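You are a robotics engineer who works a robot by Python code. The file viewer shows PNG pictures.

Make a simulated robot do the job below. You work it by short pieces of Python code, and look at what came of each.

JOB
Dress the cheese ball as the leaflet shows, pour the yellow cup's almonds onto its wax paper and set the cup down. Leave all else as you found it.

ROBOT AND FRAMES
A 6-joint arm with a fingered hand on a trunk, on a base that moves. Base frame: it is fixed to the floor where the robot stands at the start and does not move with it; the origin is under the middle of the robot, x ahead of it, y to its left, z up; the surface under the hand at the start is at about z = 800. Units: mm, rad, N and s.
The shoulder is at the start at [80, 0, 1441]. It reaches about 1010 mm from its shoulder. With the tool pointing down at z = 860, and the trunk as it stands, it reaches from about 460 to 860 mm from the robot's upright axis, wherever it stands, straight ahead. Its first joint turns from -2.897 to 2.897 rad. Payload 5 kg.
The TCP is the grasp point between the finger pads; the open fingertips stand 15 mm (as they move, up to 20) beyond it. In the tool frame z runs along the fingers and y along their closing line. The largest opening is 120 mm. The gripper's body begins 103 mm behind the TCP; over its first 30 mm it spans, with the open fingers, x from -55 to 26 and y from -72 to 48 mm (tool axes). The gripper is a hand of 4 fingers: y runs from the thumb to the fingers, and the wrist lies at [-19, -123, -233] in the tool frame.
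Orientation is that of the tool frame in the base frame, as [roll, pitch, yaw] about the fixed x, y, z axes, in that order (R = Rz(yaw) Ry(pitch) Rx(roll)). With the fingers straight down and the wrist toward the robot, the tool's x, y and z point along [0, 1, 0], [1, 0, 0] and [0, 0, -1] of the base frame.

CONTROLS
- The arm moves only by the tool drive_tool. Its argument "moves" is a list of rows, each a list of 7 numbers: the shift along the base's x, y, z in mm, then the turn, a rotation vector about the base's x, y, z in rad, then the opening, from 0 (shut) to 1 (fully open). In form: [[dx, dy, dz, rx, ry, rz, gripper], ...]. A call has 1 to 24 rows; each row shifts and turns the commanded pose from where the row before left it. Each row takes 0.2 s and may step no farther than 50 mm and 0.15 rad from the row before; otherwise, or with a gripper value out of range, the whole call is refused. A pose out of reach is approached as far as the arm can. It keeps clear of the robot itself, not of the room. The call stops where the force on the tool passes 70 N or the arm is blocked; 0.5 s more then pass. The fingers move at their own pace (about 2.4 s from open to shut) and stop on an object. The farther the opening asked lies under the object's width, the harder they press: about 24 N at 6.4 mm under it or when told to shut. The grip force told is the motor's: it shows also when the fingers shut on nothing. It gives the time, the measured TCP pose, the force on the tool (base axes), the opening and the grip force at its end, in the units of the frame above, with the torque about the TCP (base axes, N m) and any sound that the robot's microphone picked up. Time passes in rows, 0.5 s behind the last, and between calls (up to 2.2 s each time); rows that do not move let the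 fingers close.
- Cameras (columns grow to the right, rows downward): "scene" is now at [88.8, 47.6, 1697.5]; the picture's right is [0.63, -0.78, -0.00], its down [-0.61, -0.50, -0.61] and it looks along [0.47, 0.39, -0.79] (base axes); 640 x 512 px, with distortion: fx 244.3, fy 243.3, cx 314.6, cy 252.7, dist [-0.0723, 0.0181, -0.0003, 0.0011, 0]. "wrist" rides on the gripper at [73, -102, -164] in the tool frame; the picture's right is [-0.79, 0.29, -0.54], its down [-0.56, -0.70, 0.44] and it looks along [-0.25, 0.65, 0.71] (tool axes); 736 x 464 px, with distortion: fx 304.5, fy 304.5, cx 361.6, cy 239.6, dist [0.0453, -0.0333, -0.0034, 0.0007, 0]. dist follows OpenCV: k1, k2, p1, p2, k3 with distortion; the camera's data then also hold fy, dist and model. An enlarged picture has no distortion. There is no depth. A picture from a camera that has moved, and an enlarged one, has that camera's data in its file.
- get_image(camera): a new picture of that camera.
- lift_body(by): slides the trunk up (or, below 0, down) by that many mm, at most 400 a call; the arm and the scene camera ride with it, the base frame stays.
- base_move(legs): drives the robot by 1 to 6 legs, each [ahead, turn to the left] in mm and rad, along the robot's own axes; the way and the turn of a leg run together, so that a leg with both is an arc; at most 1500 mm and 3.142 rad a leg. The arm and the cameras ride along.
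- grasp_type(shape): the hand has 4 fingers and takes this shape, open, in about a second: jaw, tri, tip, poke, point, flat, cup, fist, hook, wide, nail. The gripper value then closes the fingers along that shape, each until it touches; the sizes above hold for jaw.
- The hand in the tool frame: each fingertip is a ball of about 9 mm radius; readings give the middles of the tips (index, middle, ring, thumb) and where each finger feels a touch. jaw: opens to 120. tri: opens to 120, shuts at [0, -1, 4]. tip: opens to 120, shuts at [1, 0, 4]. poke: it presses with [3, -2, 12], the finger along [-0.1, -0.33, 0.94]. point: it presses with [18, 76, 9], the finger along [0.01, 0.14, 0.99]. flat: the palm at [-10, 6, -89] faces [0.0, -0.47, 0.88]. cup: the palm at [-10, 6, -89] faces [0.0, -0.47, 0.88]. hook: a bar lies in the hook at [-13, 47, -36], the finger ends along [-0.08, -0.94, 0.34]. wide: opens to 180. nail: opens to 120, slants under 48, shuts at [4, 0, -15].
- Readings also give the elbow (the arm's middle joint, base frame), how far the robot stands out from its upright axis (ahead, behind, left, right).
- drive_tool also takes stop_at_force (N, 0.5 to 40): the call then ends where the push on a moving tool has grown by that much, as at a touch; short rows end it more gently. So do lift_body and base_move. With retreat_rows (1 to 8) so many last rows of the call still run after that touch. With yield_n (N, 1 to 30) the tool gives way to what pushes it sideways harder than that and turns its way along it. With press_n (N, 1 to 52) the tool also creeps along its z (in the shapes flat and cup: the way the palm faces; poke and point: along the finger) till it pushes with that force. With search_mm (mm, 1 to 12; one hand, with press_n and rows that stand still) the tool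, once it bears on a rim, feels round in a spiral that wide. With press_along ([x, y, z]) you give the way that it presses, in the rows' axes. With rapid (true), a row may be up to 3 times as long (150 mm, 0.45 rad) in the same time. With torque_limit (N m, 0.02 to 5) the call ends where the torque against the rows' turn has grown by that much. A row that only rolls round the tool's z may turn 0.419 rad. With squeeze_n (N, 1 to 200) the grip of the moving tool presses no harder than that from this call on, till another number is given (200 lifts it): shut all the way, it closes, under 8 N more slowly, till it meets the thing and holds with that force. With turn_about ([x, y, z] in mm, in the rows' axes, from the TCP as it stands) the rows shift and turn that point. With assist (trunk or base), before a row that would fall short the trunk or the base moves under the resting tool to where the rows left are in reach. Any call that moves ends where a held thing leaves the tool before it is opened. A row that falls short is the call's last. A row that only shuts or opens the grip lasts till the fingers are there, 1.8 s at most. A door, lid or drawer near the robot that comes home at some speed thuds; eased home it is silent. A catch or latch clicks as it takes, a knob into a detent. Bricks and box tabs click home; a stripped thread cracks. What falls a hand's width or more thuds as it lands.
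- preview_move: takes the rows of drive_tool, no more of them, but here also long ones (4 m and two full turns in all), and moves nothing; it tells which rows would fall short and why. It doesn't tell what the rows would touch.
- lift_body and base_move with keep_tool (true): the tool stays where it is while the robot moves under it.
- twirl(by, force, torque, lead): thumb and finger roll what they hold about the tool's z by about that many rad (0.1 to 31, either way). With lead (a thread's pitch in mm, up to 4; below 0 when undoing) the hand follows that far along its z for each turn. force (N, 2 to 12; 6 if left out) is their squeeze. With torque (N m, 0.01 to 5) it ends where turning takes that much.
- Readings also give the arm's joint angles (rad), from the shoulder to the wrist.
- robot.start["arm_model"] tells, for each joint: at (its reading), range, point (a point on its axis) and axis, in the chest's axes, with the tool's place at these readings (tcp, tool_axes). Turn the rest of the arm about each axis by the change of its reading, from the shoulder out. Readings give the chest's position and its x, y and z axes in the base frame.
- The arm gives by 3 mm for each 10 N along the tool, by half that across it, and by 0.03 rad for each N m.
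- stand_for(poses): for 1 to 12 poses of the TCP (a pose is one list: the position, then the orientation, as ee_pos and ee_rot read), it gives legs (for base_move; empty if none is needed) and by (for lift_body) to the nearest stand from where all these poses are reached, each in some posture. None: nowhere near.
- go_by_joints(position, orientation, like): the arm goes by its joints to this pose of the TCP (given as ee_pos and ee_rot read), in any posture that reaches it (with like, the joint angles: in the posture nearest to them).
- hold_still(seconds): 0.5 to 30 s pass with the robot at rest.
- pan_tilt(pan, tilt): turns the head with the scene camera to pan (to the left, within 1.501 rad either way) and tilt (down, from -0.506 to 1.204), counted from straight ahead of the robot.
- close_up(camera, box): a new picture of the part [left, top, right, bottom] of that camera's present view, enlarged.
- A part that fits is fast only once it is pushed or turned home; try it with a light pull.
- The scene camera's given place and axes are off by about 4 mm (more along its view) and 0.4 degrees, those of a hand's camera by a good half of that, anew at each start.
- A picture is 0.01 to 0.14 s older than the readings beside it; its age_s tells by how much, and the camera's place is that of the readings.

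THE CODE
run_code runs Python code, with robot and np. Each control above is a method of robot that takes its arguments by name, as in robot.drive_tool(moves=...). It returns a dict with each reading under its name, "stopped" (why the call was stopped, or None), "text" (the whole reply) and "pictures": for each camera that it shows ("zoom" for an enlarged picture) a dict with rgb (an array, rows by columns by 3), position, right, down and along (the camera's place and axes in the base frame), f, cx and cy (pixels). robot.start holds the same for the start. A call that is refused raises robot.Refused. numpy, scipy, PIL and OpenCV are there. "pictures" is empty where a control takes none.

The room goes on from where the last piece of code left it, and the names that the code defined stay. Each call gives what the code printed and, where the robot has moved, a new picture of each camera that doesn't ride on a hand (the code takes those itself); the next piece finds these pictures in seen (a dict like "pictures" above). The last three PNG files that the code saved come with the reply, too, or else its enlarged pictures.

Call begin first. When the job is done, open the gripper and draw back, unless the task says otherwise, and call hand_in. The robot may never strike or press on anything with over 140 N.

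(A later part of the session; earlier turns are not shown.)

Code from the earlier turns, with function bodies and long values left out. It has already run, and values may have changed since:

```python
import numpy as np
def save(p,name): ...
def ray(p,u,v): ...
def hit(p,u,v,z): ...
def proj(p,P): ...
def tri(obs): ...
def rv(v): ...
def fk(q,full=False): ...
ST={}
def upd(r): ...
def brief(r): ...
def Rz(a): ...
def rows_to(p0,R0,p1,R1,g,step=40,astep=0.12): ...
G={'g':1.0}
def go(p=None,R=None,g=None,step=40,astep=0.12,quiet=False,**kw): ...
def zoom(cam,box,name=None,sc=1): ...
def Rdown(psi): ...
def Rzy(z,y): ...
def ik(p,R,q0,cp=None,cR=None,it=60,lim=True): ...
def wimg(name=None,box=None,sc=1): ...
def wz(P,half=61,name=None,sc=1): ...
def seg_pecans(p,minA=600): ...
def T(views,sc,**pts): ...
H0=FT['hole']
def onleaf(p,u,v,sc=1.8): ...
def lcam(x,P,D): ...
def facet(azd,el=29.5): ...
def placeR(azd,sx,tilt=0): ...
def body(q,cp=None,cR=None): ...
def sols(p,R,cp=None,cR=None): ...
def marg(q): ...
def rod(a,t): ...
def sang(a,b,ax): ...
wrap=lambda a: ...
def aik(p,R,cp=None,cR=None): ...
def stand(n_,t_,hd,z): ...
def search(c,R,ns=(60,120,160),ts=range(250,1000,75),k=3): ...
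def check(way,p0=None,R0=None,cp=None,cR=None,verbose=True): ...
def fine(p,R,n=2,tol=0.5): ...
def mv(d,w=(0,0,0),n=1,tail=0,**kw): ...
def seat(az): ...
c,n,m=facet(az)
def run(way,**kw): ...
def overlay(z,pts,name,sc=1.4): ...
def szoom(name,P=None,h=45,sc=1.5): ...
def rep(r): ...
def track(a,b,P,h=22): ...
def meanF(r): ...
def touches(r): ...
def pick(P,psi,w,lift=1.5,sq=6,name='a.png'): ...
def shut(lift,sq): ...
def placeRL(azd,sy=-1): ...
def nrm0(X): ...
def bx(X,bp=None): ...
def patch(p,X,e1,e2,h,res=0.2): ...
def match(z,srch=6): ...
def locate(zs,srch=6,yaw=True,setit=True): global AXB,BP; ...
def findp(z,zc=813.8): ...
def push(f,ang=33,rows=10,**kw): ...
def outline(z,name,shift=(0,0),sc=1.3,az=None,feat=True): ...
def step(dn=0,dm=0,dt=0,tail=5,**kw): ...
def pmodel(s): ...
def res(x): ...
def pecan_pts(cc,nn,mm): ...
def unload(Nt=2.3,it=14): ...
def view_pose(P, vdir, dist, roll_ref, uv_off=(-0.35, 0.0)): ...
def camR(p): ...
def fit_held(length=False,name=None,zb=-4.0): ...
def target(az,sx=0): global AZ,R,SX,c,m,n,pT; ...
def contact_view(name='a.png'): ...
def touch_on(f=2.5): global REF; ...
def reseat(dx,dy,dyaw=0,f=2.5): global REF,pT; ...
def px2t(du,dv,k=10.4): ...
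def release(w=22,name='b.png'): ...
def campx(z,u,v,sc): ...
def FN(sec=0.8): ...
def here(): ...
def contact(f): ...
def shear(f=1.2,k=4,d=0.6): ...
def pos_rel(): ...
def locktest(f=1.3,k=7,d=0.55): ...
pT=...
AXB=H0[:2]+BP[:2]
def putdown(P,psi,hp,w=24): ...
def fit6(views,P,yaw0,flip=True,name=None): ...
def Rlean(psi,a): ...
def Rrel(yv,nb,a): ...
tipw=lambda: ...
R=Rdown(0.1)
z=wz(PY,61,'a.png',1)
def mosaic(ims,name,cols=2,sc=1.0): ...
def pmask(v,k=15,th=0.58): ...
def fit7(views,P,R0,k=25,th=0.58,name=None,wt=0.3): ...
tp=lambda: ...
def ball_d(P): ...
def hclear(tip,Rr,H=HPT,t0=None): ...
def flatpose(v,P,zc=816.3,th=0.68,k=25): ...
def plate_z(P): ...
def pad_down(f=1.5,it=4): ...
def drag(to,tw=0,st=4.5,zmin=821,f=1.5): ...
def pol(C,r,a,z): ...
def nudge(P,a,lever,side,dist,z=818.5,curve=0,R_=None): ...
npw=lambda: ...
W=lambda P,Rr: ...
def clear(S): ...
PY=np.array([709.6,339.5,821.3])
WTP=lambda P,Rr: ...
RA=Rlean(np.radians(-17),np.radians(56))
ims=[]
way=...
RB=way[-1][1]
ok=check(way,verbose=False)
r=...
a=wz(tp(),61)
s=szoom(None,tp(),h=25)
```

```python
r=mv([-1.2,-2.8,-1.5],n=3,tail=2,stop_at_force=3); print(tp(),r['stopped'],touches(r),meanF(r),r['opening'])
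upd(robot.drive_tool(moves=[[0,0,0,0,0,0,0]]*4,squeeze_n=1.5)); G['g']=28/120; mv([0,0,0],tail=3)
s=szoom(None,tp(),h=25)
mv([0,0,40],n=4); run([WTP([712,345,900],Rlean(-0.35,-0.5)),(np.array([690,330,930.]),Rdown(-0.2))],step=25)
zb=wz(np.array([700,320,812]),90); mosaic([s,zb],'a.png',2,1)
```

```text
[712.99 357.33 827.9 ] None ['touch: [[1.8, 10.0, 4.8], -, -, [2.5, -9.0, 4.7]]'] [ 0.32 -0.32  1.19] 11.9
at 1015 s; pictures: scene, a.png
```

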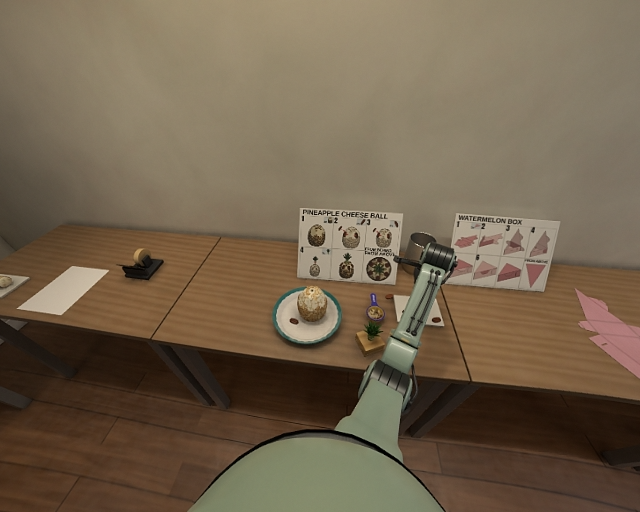

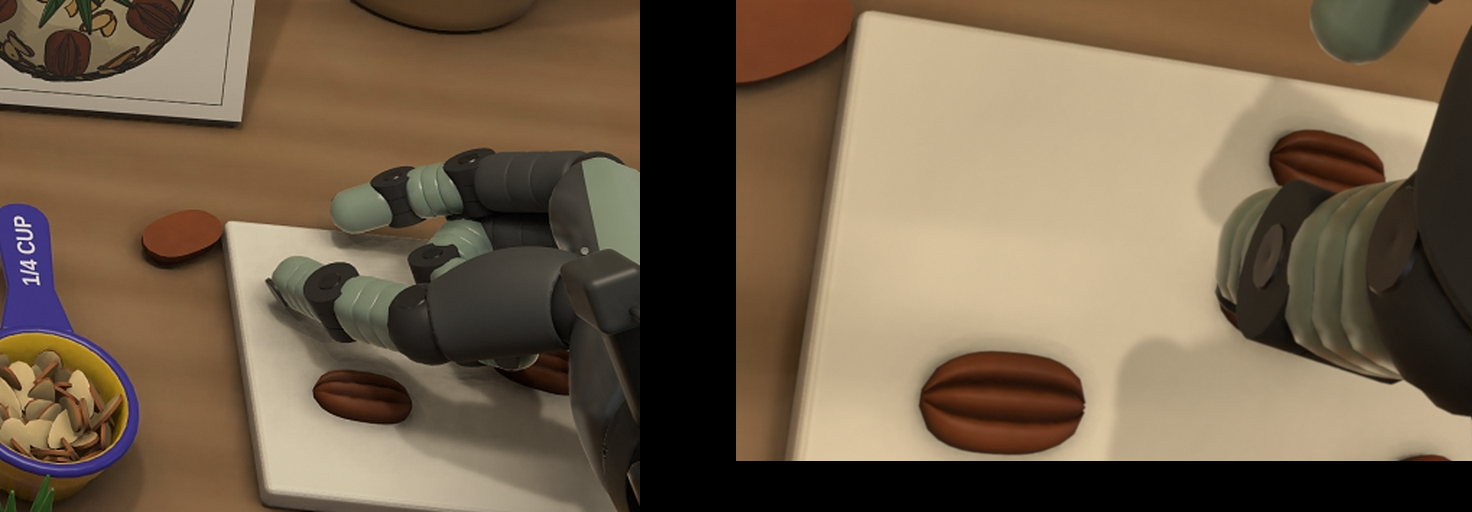

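```python
zb=wz(np.array([735,405,809]),61); PY,aY=flatpose(zb,np.array([735,405,809.3]),809.3,th=0.56,k=15)
upd(robot.lift_body(by=110)); print(ST['cp'],ST['p'])
r=upd(robot.grasp_type(shape='nail')); G['g']=29/120
go(np.array([665,290,930.]),Rdown(0.15),quiet=True)
ims=[zb]; BRDP=[]
for P in [(657.4,335.8),(655.9,229.2),(691.5,273.3),(731,264.5)]:
    go(np.array([P[0]-10,P[1]-25,900.]),quiet=True); z=wz(np.r_[P,813],61); o=findp(z); ims.append(z)
    BRDP.append(min(o,key=lambda e:np.linalg.norm(e[0][:2]-P)))
mosaic(ims,'a.png',3,0.6)
```

```text
[719.7 405.7] [20.7 36.3] long axis 136
[ -87.5  441.6 1407.7] [ 687.8  329.2 1039.3]
Traceback (most recent call last):
  File "code141", line 8, in <module>
    BRDP.append(min(o,key=lambda e:np.linalg.norm(e[0][:2]-P)))
                ~~~^^^^^^^^^^^^^^^^^^^^^^^^^^^^^^^^^^^^^^^^^^^
ValueError: min() iterable argument is empty
at 1020 s; pictures: scene, 1370_zoom.png, 1376_zoom.png
```

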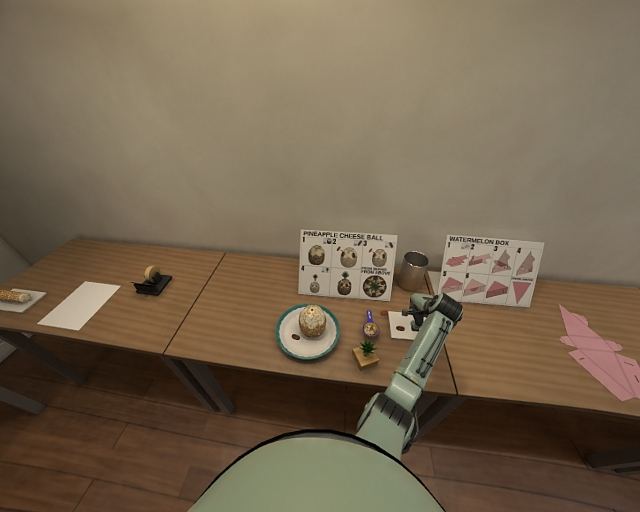

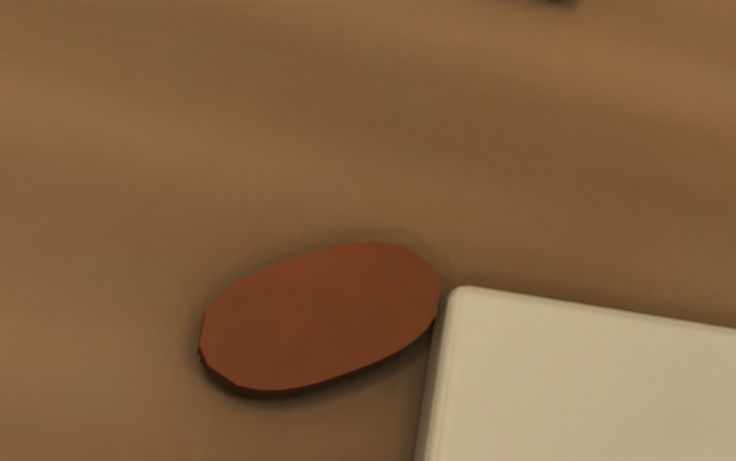

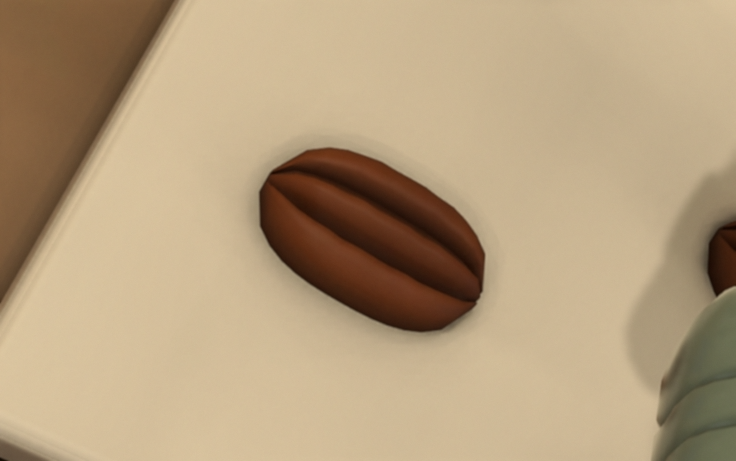

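```python
P1,a1_=flatpose(z,np.array([657.4,335.8,813.8]),813.8,th=0.62,k=15)
pick(np.array([657.4,335.8]),np.radians(10),29); shut(1.4,6)
r=mv([0,0,24],n=4,tail=1); r=upd(robot.hold_still(seconds=1.5)); print(r['opening'],r['grip_force'],touches(r))
wz(ST['p'],50,'a.png')
```

```text
[657.1 334.4] [21.7 35.6] long axis 101
pre [  2.49   0.61 -14.  ] None 30.0 []
down [661.  332.9 806.8] [0.36 0.26 1.58] ['touch: [[7.8, 18.2, -5.9], -, -, -]'] [[4.3, 23.6, -14.7], [-10.5, -4.3, -56.7], [-33.6, -7.0, -65.7], [2.8, -25.1, -17.3]]
raised [661.2 332.5 806.9] [-0.2, 0.3, 1.4]
shut [661.4 332.4 806.7] [ 0.07 -0.28  0.99] 11.2 5.8 ['touch: [[-0.1, 6.1, -6.4], -, -, [-0.7, -11.3, -6.4]]'] [[5.1, 12.9, -14.2], [-11.0, -4.0, -67.8], [-32.5, -7.2, -76.3], [3.4, -18.7, -17.1]]
10.8 6.2 ['touch: [[0.2, 6.4, -7.1], -, -, [-1.3, -12.4, -7.0]]']
at 1031 s; pictures: scene, a.png
```

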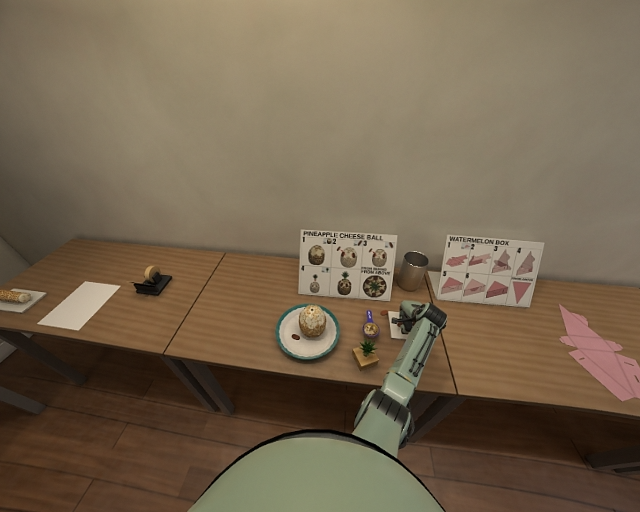

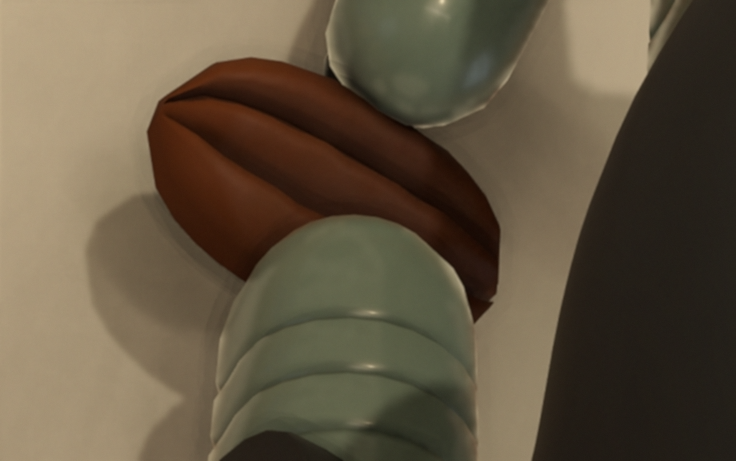

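```python
HP,HY=fit_held(name='b.png'); HY=0
way=[(np.array([650,350,980.]),Rdown(0.2)),(np.array([480,650,1040.]),Rdown(0.2))]
if check(way): run(way,step=25)
zt=wz(np.r_[AXB,900.],110,'c.png',1); locate([zt]); print(ST['r']['opening'])
target(132,-1); print(c,pT)
way=[(pT+n*70+[0,0,40],R),(pT+n*25,R)]; print(check(way+[(pT,R)]))
s=robot.get_image(camera='scene')['pictures']['scene']; uv=proj(s,np.r_[AXB,890])[0]; BOX=np.r_[uv-[35,28],uv+[35,28]]; print(BOX)
```

```text
held [ 5.16 -3.  ] yaw -2.9 res px 1.6
  seg [650. 350. 980.] marg 0.52 jump 0.03 {'leaf': 108, 'ball': 232, 'crown': 78, 'tin': 163, 'table': 47, 'cup': 81} [ 0.52  0.56  0.    1.51  0.28 -1.49 -0.42]
  seg [ 480.  650. 1040.] marg 0.18 jump 0.07 {'leaf': 183, 'ball': 138, 'crown': 106, 'tin': 210, 'table': 196, 'cup': 168} [-0.13  0.31  0.    2.16 -0.11 -1.83  0.11]
ball [ 25.87 -10.74] yaw deg 1.2 n 23 ['hole', 'A', 'B', 'C', 'D', 'E', 'F', 'G', 'H', 'I', 'J', 'K', 'L', 'M1', 'M2', 'M3', 'M4', 'M6', 'M7', 'M9', 'M10', 'M12', 'M14'] med res 0.04
10.7
[515.98 701.16 906.5 ] [522.59 698.5  908.78]
  seg [480.91 742.93 983.25] marg 0.17 jump 0.06 {'leaf': 271, 'ball': 107, 'crown': 223, 'tin': 482, 'table': 178, 'cup': 289} [-0.66  0.17  0.    1.82 -0.94 -1.27 -0.31]
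  seg [507.7  714.37 921.09] marg 0.73 jump 0.01 {'leaf': 219, 'ball': 41, 'crown': 205, 'tin': 553, 'table': 114, 'cup': 265} [-0.57  0.13  0.    1.69 -0.95 -1.1  -0.21]
  seg [522.59 698.5  908.78] marg 0.88 jump 0.0 {'leaf': 202, 'ball': 20, 'crown': 185, 'tin': 530, 'table': 101, 'cup': 240} [-0.52  0.12  0.    1.66 -0.94 -1.04 -0.21]
True
[276.84 289.17 346.84 345.17]
at 1036 s; pictures: scene, b.png, c.png
```

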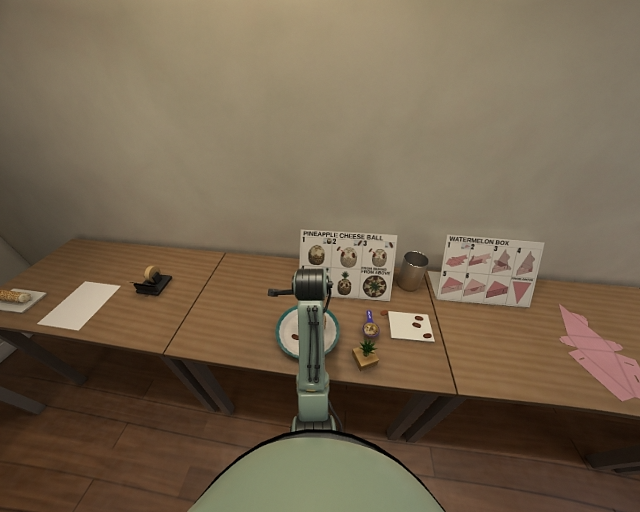

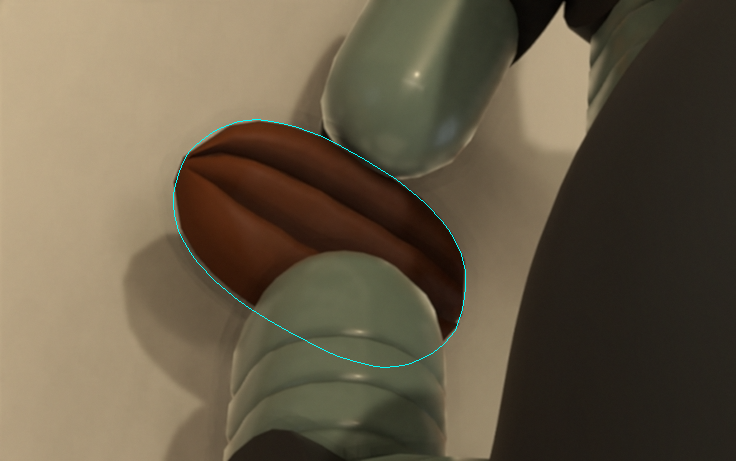

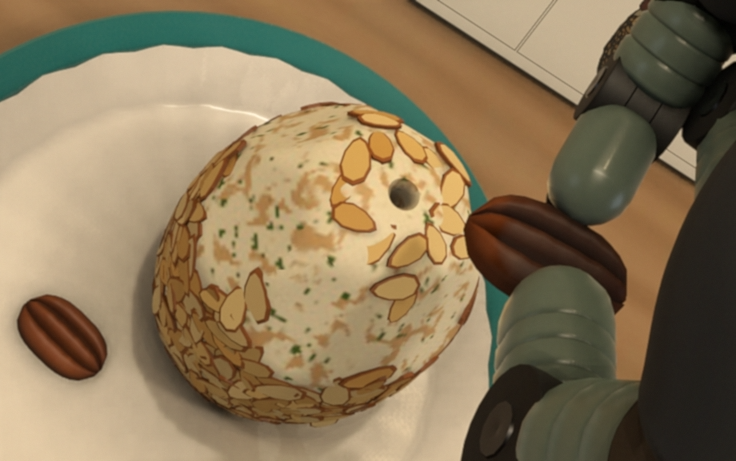

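```python
print(run(way,step=25,astep=0.1))
z=wz(c,80); locate([z],yaw=False); target(132,-1)
touch_on(2.5); print(here(),FN())
contact_view('a.png'); szoom('b.png',c,h=25)
```

```text
True
ball [15.97 -6.43] yaw deg 1.2 n 3 ['D', 'L', 'M14'] med res 0.07
t 1041.5 stop None tool-off [ 1.08  0.14 -4.59] Ftool [-0.32  0.63 -0.45] open 10.7 gf 6.2
    touch: [[-0.6, 6.2, -7.5], -, -, [-2.0, -12.4, -6.6]]
t 1047.4 stop None tool-off [0.05 0.2  7.18] Ftool [-1.03 -0.35 -2.85] open 10.7 gf 5.9
    mean force: [-0.45, 1.69, 2.71]
    touch: [[-0.3, 5.9, -6.6], -, -, [-0.4, -12.1, -6.8]]
[-7.18 -0.05  0.2 ] [2.41 1.3  0.55]
matched 0 shift px [0. 0.] px/mm 7.2
at 1048 s; pictures: scene, a.png, b.png
```

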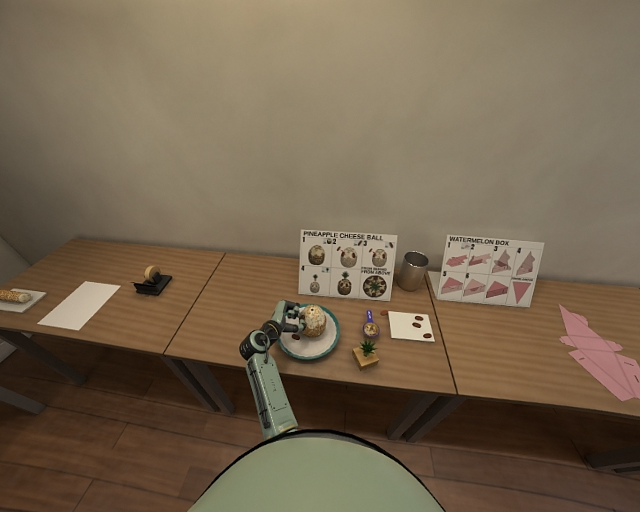

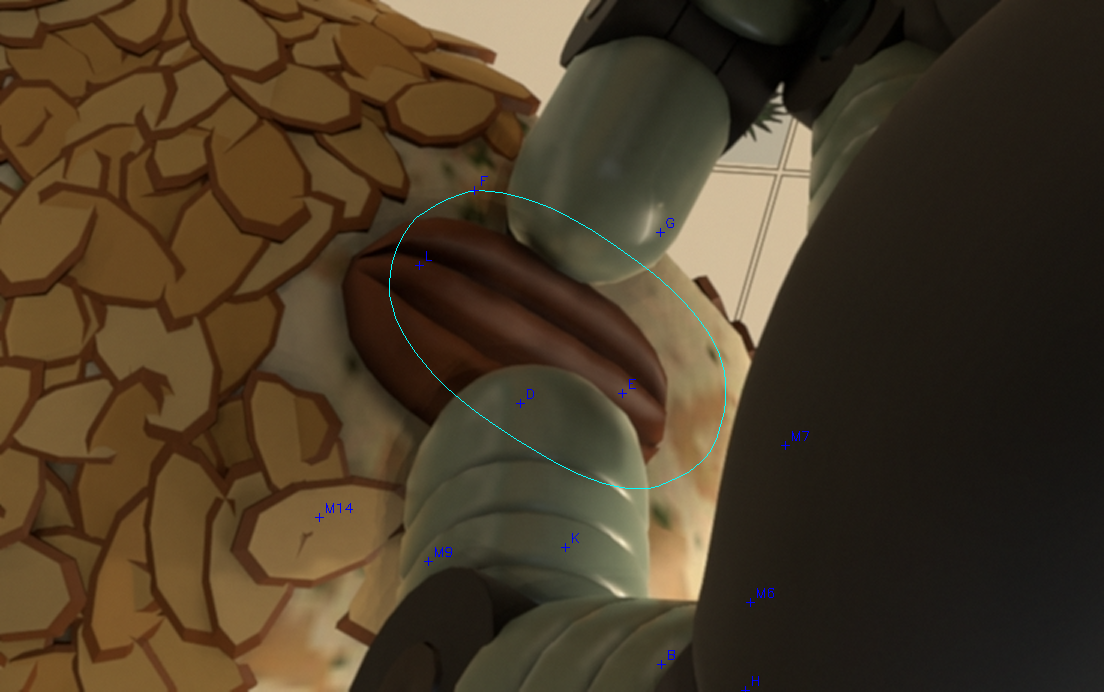

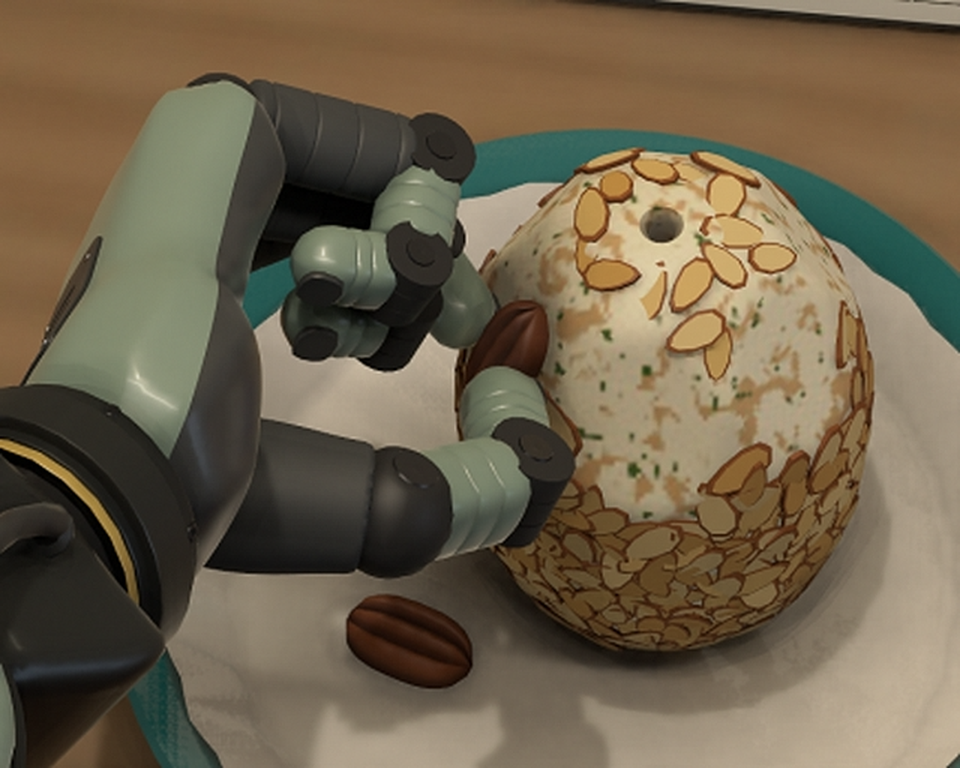

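```python
BP=np.array([25.4,-11.8,np.radians(1.3)]); AXB=H0[:2]+BP[:2]; target(132,-1); print(here())
contact_view('b.png')
for k in range(5): step(0.6)
r=go(pT+6*n,R,step=4,quiet=True); mv(pT+4*n-ST['p'],tail=2); print(here())
print(contact(2.5),here())
contact_view('a.png'); REF=zoom('scene',BOX)
```

```text
[ 1.84 -5.15 -2.92]
matched 0 shift px [0. 0.] px/mm 6.83
step (0.6, 0, 0) at n 1.8 m -5.0 t -3.1  N 1.8 T -0.4 side 1.0 10.7 ['touch: [[-0.2, 5.7, -7.4], -, -, [-1.0, -11.7, -6.0]]'] 
step (0.6, 0, 0) at n 1.8 m -4.9 t -3.1  N 1.6 T -0.5 side 1.0 10.7 ['touch: [[-0.1, 6.4, -7.0], -, -, [-1.3, -12.3, -6.7]]'] 
step (0.6, 0, 0) at n 3.6 m -5.4 t -2.3  N 0.2 T -0.0 side 0.2 10.4 ['touch: [[0.0, 6.5, -7.2], -, -, [-1.3, -12.9, -6.1]]'] 
step (0.6, 0, 0) at n 3.5 m -5.4 t -2.4  N 0.0 T 0.1 side 0.1 10.4 ['touch: [[-0.5, 5.9, -7.1], -, -, [-1.2, -12.5, -6.9]]'] 
step (0.6, 0, 0) at n 2.7 m -3.8 t -2.9  N -0.0 T -0.0 side 0.5 10.4 ['touch: [[0.2, 5.7, -7.6], -, -, [-0.8, -11.7, -6.5]]'] 
[ 3.03 -0.31 -0.62]
[ 2.21 -0.64  0.22] [ 0.43  0.01 -1.11]
matched 0 shift px [0. 0.] px/mm 6.93
at 1059 s; pictures: scene, b.png, a.png
```

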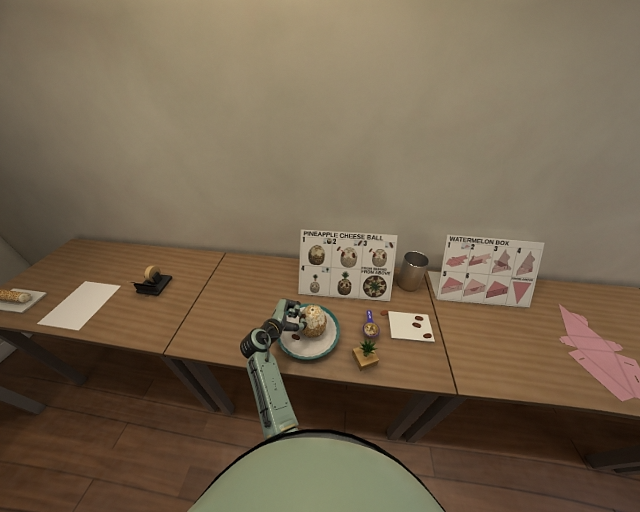

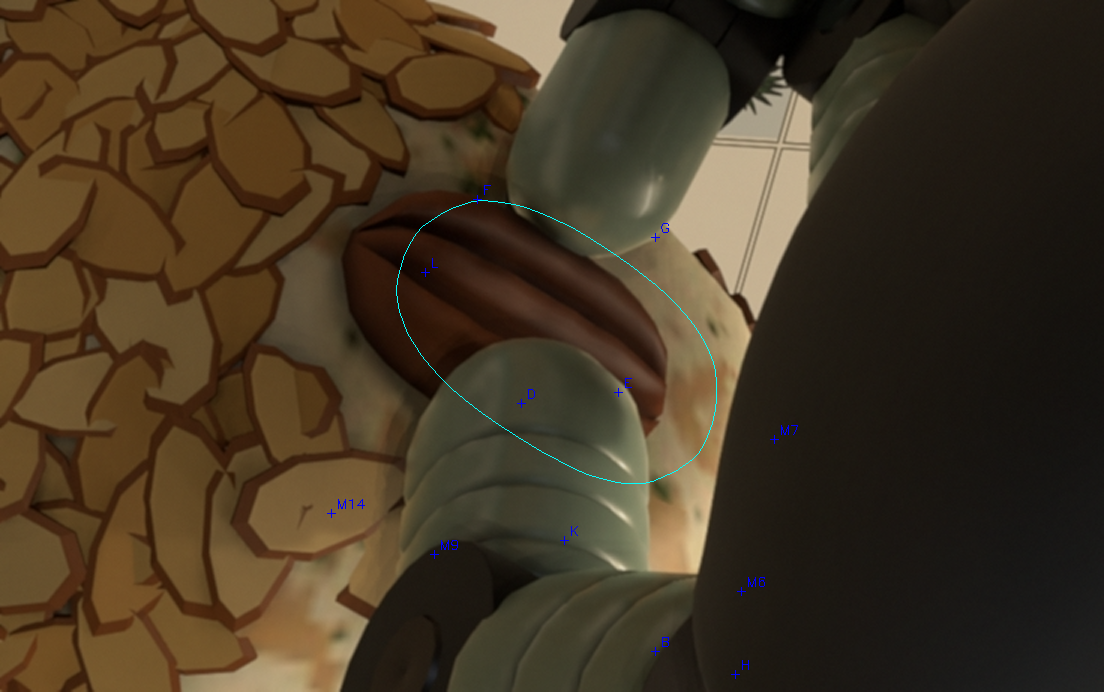

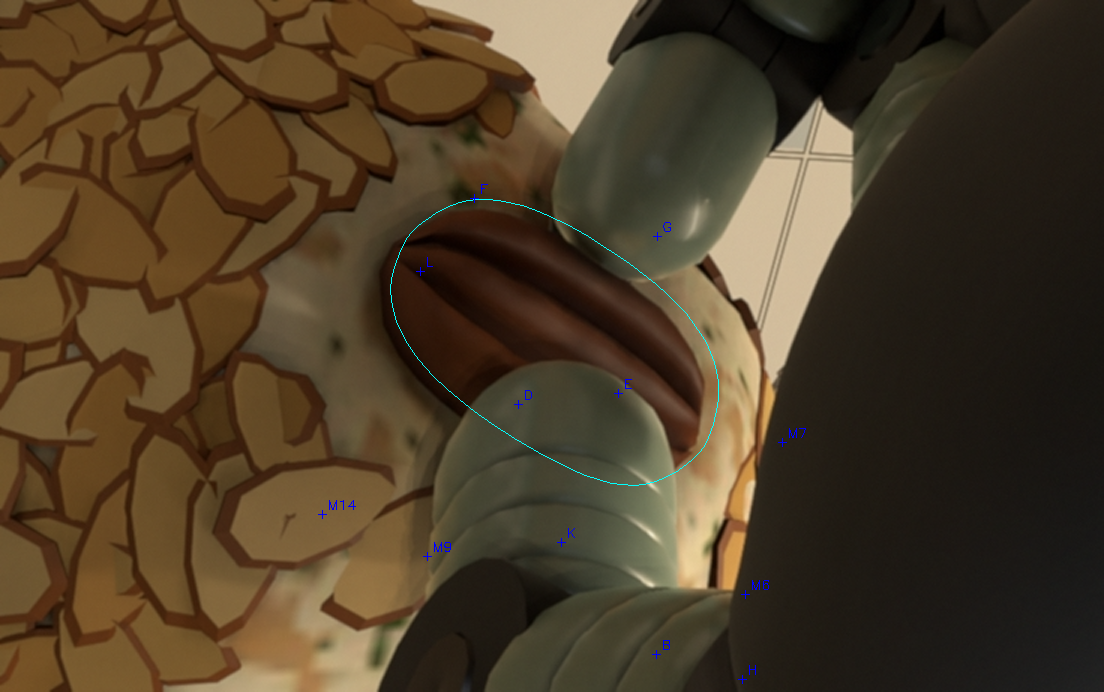

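```python
H0s=H0.copy()
def push(f,ang=33,rows=10,**kw):
    d=-n*np.cos(np.radians(ang))-m*np.sin(np.radians(ang))
    r=upd(robot.drive_tool(moves=[[0,0,0,0,0,0,G['g']]]*rows,press_n=f,press_along=list(map(float,d)),**kw)); t=touches(r); st=r['stopped']; snd=[l for l in r['text'].split('\n') if 'sound' in l or 'click' in l]
    r=upd(robot.hold_still(seconds=0.8)); F=meanF(r); b=zoom('scene',BOX); tr=track(REF,b,np.r_[AXB,932.6],26)
    print('f',f,'at',here(),'N %.1f T %.1f side %.1f'%(F@n,F@m,F@np.cross(n,m)),'open',r['opening'],r['grip_force'],'ball px',[int(tr[0]),int(tr[1]),tr[2]],touches(r),st,snd)
    return b,tr
print(locktest())
for f in (4,6.5):
    b,tr=push(f,35,squeeze_n=10)
    if max(abs(tr[0]),abs(tr[1]))>4: break
contact_view('a.png')
```

```text
   lock? [ 0.48 -0.59 -1.76] [ 0.78  0.72 -0.01] ratio 0.9 11.2
   lock? [ 0.48 -0.59 -1.76] [ 0.97  1.11 -0.53] ratio 1.1 11.2
   lock? [ 0.44 -0.8  -1.83] [ 1.21  2.56 -0.39] ratio 2.1 11.3
True
f 4 at [ 1.06 -1.72 -1.58] N 3.7 T 0.9 side -1.2 open 10.6 10.1 ball px [0, -1, 0.99] ['touch: [[-0.8, 6.3, -6.5], -, -, [-1.9, -11.7, -6.7]]'] None []
f 6.5 at [ 0.45 -1.5  -1.63] N 5.1 T 2.6 side -0.1 open 10.7 9.8 ball px [2, -1, 0.98] ['touch: [[-1.0, 7.0, -7.4], -, -, [-2.0, -12.0, -7.1]]'] None []
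matched 0 shift px [0. 0.] px/mm 6.94
at 1070 s; pictures: scene, a.png
```

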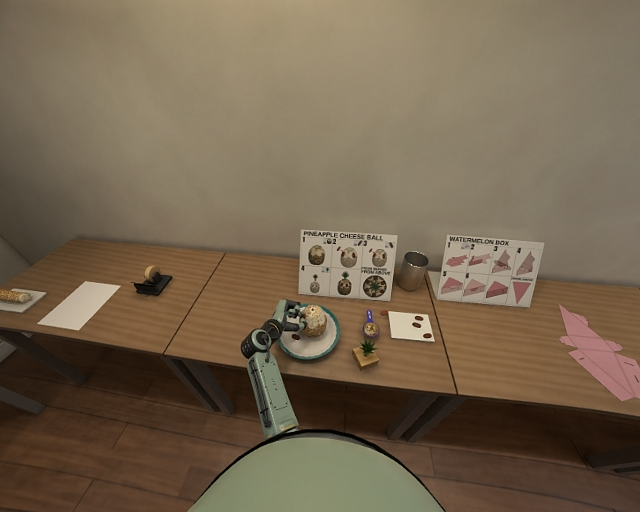

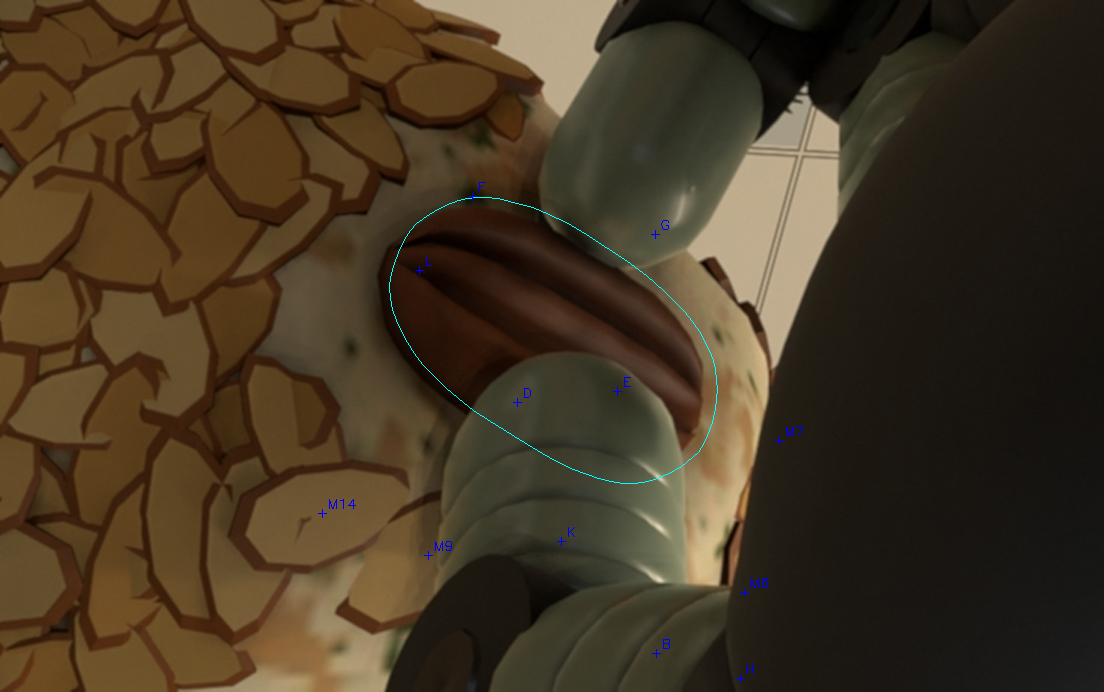

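```python
for f in (8,10,11.5):
    b,tr=push(f,40,rows=12,squeeze_n=12)
    if max(abs(tr[0]),abs(tr[1]))>8: break
z1=wz(c,80)
mosaic([z1,b],'a.png',2,1)
```

```text
f 8 at [ 0.15 -2.24 -0.57] N 5.6 T 4.2 side 0.7 open 10.4 11.7 ball px [3, -2, 0.98] ['touch: [[-0.9, 7.7, -6.4], -, -, [-2.1, -12.2, -7.4]]'] None []
f 10 at [-1.91 -4.87 -0.91] N 8.1 T 4.0 side -0.5 open 10.7 12.0 ball px [6, -4, 0.98] ['touch: [[-0.3, 6.6, -6.9], -, -, [-0.8, -12.7, -7.1]]'] None []
f 11.5 at [-6.94 -6.85 -0.81] N 10.2 T 5.7 side -0.5 open 11.0 11.9 ball px [16, -8, 0.98] ['touch: [[0.9, 6.9, -6.4], -, -, [-1.5, -11.8, -6.6]]'] None []
at 1080 s; pictures: scene, a.png
```

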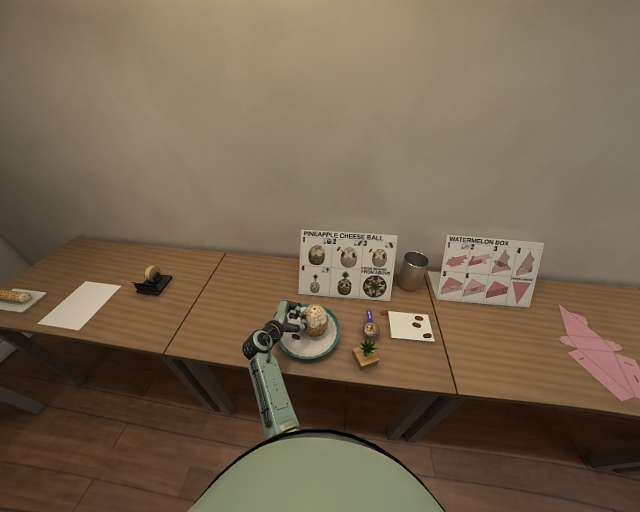

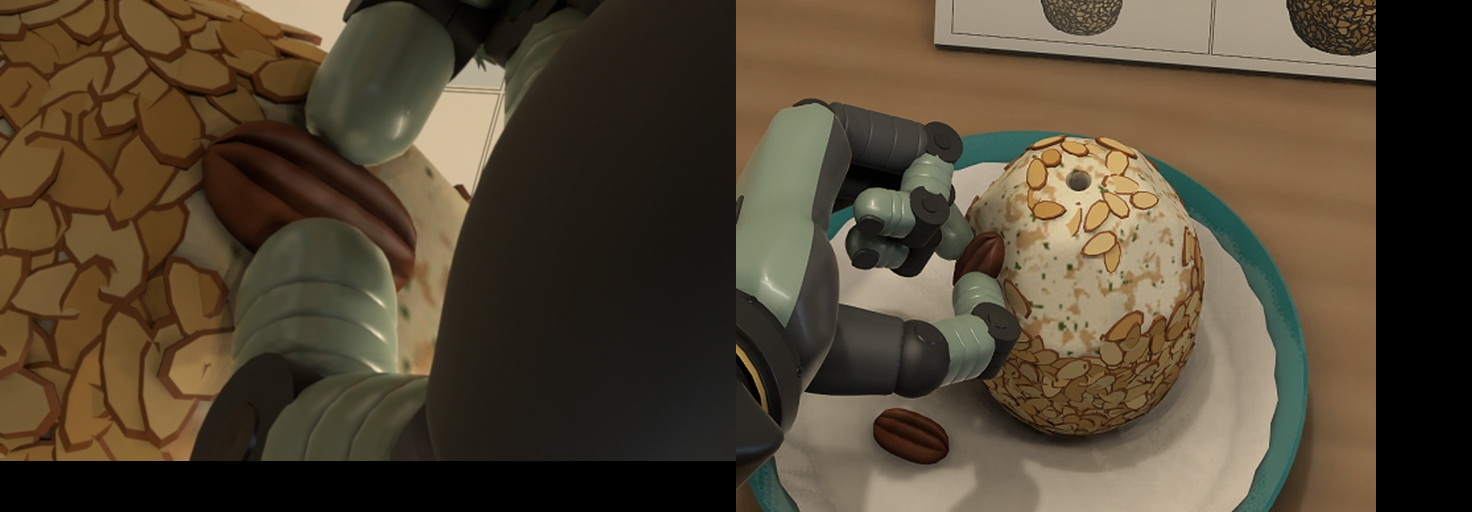

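```python
upd(robot.drive_tool(moves=[[0,0,0,0,0,0,0]]*10,press_n=2,press_along=list(map(float,-n*0.8-m*0.6)),squeeze_n=8)); print(here(),FN())
unload(1.5,8)
print('up-test')
for i in range(6):
    r=mv(m*0.55,n=2,tail=2,press_n=1.3); F=FN(0.8); print('   ',here(),F,'ratio %.1f'%(F[1]/max(F[0],0.05)))
    if F[1]<-2: break
wz(c,80,'a.png')
```

```text
[-5.48 -7.56 -1.35] [ 1.97 -0.37  1.27]
up-test
    [-5.66 -7.57 -1.49] [ 1.6  -0.64  0.24] ratio -0.4
    [-5.39 -6.35 -1.83] [1.4  0.36 0.41] ratio 0.3
    [-5.39 -6.35 -1.83] [1.13 0.63 0.33] ratio 0.6
    [-5.98 -5.55 -1.59] [ 0.98 -0.74 -0.38] ratio -0.8
    [-6.95 -5.01 -0.85] [2.58 0.89 0.4 ] ratio 0.3
    [-7.45 -4.38 -2.25] [ 1.33 -0.18 -0.14] ratio -0.1
at 1095 s; pictures: scene, a.png
```

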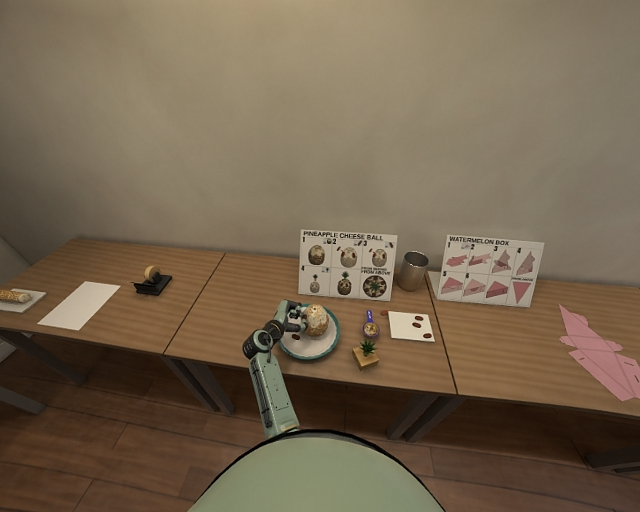

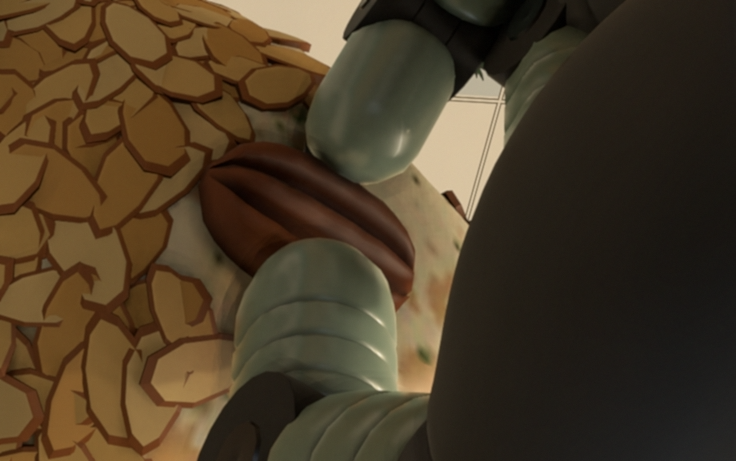

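```python
ims=[]
for i in range(16):
    r=mv(m*0.8,n=2,tail=2,press_n=1.6); F=FN(0.8); print('   ',here(),F,'ratio %.1f'%(F[1]/max(F[0],0.05)),[l for l in r['text'].split('\n') if 'sound' in l])
    if F[1]<-2.3: break
wz(c,80,'a.png')
```

```text
[-7.42 -4.17 -2.32] [ 0.52 -0.69  0.17] ratio -1.3 []
    [-8.06 -2.31 -1.92] [0.91 0.17 0.01] ratio 0.2 []
    [-8.13 -2.16 -1.63] [ 0.6  -0.33  0.34] ratio -0.5 []
    [-8.58 -1.56 -0.9 ] [ 2.18 -0.83 -0.57] ratio -0.4 []
    [-8.64 -1.52 -1.11] [ 2.01 -1.27  0.71] ratio -0.6 []
    [-8.23 -0.84 -2.6 ] [0.63 0.76 0.09] ratio 1.2 []
    [-8.39 -0.52 -0.68] [ 1.6  -0.79 -0.37] ratio -0.5 []
    [-8.65 -0.25 -1.02] [ 1.08 -1.38 -0.13] ratio -1.3 []
    [-10.75   0.25  -1.6 ] [2.5  1.36 0.92] ratio 0.5 []
    [-11.25   0.76  -0.87] [0.84 0.42 0.13] ratio 0.5 []
    [-10.23   1.45  -1.59] [ 1.25 -1.04  0.57] ratio -0.8 []
    [-10.56   3.58  -1.2 ] [ 1.2  2.1 -0.2] ratio 1.8 []
    [-10.63   3.74  -1.34] [ 1.73 -0.47  1.26] ratio -0.3 []
    [-11.73   6.43  -1.7 ] [ 0.69 -1.65  0.09] ratio -2.4 []
    [-11.84   6.38  -1.76] [2.03 1.67 0.56] ratio 0.8 []
    [-11.67   5.25  -2.07] [ 1.13  0.18 -0.01] ratio 0.2 []
at 1124 s; pictures: scene, a.png
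```

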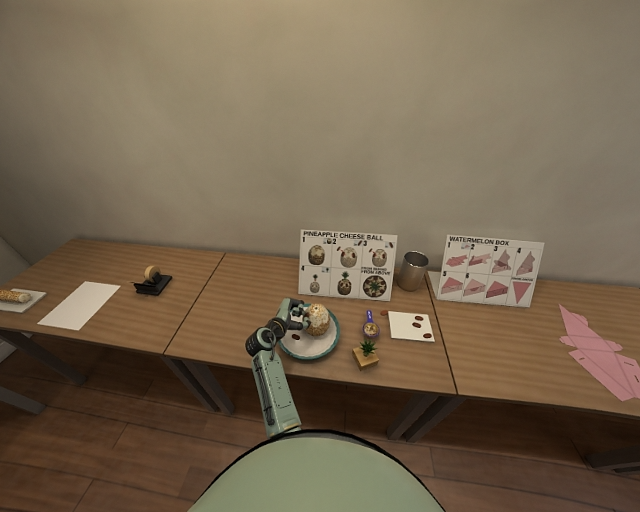

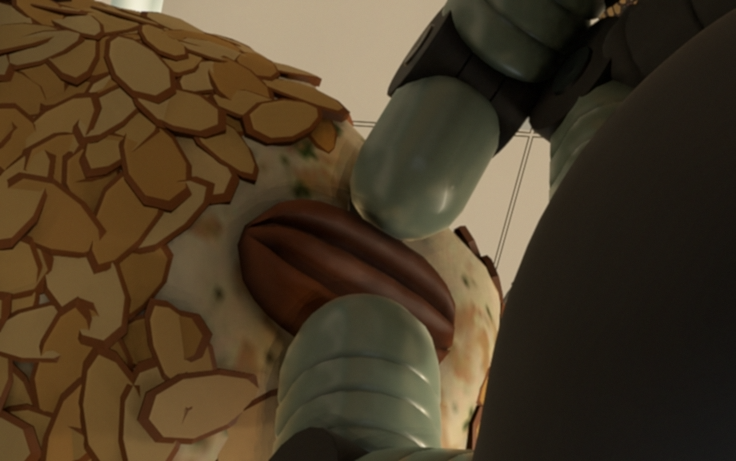

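```python
pT=ST['p'].copy(); c=c+np.array([9,-9.5,0])
ok=locktest(1.5); print(ok)
F=step(0,-0.4); 
F=unload(1.8,14); print(F)
z0=wz(c,80,'a.png')
```

```text
lock? [0. 0. 0.] [0.73 0.06 0.02] ratio 0.1 10.4
   lock? [-0.05 -0.09  0.  ] [1.32 2.41 0.24] ratio 1.8 10.5
True
step (0, -0.4, 0) at n -0.0 m -0.1 t 0.0  N 1.3 T 2.1 side 0.2 10.5 ['touch: [[-0.4, 6.0, -7.7], -, -, [-0.5, -12.3, -6.8]]'] 
step (0.03, 0.4, 0.08) at n -0.0 m -0.1 t 0.0  N 1.3 T 2.2 side 0.5 10.5 ['touch: [[-1.4, 5.6, -7.1], -, -, [-1.1, -11.3, -6.4]]'] 
step (-0.1, 0.4, 0.12) at n -0.0 m -0.1 t 0.0  N 1.2 T 2.2 side 0.5 10.5 ['touch: [[-1.1, 5.8, -7.1], -, -, [-1.2, -12.3, -6.7]]'] 
step (-0.13, 0.4, 0.12) at n 0.1 m -0.0 t 0.4  N 0.9 T -0.2 side -1.7 10.4 ['touch: [[-0.4, 5.7, -6.7], -, -, [-1.1, -13.6, -7.0]]'] 
step (-0.19, -0.04, -0.38) at n -0.2 m 0.1 t 0.2  N 0.9 T -0.9 side 0.2 10.4 ['touch: [[-0.8, 5.7, -6.6], -, -, [-1.3, -11.4, -7.4]]'] 
[ 0.91 -0.87  0.16]
at 1135 s; pictures: scene, a.png
```

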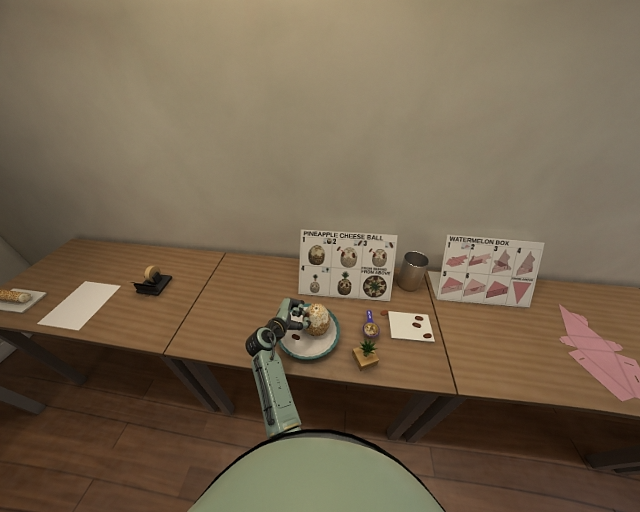

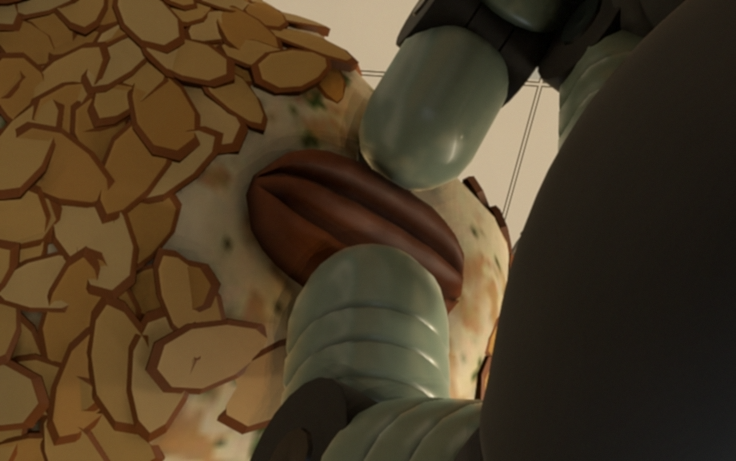

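```python
AXB=H0[:2]+np.array([34.5,-21]); REF=zoom('scene',BOX)
b,tr=push(4.5,38,rows=12,squeeze_n=7)
upd(robot.drive_tool(moves=[[0,0,0,0,0,0,0]]*8,press_n=2,press_along=list(map(float,-n*0.8-m*0.6))))
F=unload(1.9,14); print(F)
release(22)
z0=wz(c,80); r=upd(robot.hold_still(seconds=2)); mv(n*12,n=4); mv(n*30,n=3); z1=wz(c,80); s=szoom(None,c,h=25)
mosaic([z0,z1,s],'a.png',2,0.9)
```

```text
f 4.5 at [-0.54 -0.39  0.15] N 3.5 T 1.9 side 0.1 open 10.7 7.7 ball px [0, 0, 0.97] ['touch: [[-1.3, 6.0, -6.8], -, -, [-2.2, -12.5, -6.7]]'] None []
step (0.38, 0.14, -0.16) at n -1.5 m -0.1 t 1.0  N 0.9 T -0.1 side -0.3 10.4 ['touch: [[-1.1, 6.3, -7.5], -, -, [-1.1, -11.6, -5.8]]'] 
[ 0.94 -0.12 -0.34]
3 10.4 2.6 N 0.9 T 0.5 side -0.6 ['touch: [[-0.3, 5.8, -8.0], -, -, [-0.5, -12.9, -7.6]]']
1 11.1 1.0 N 0.6 T 0.2 side -0.8 ['touch: [[-0.2, 6.2, -6.5], -, -, [-1.6, -12.5, -7.1]]']
t 1146.5 stop None tool-off [0.14 1.1  1.58] Ftool [ 0.55 -0.52 -0.57] open 20.6 gf 0.1
    mean force: [-0.36, 0.27, 0.01]
    touch: [[8.3, 13.1, -5.1], -, -, -]
at 1151 s; pictures: scene, a.png
```

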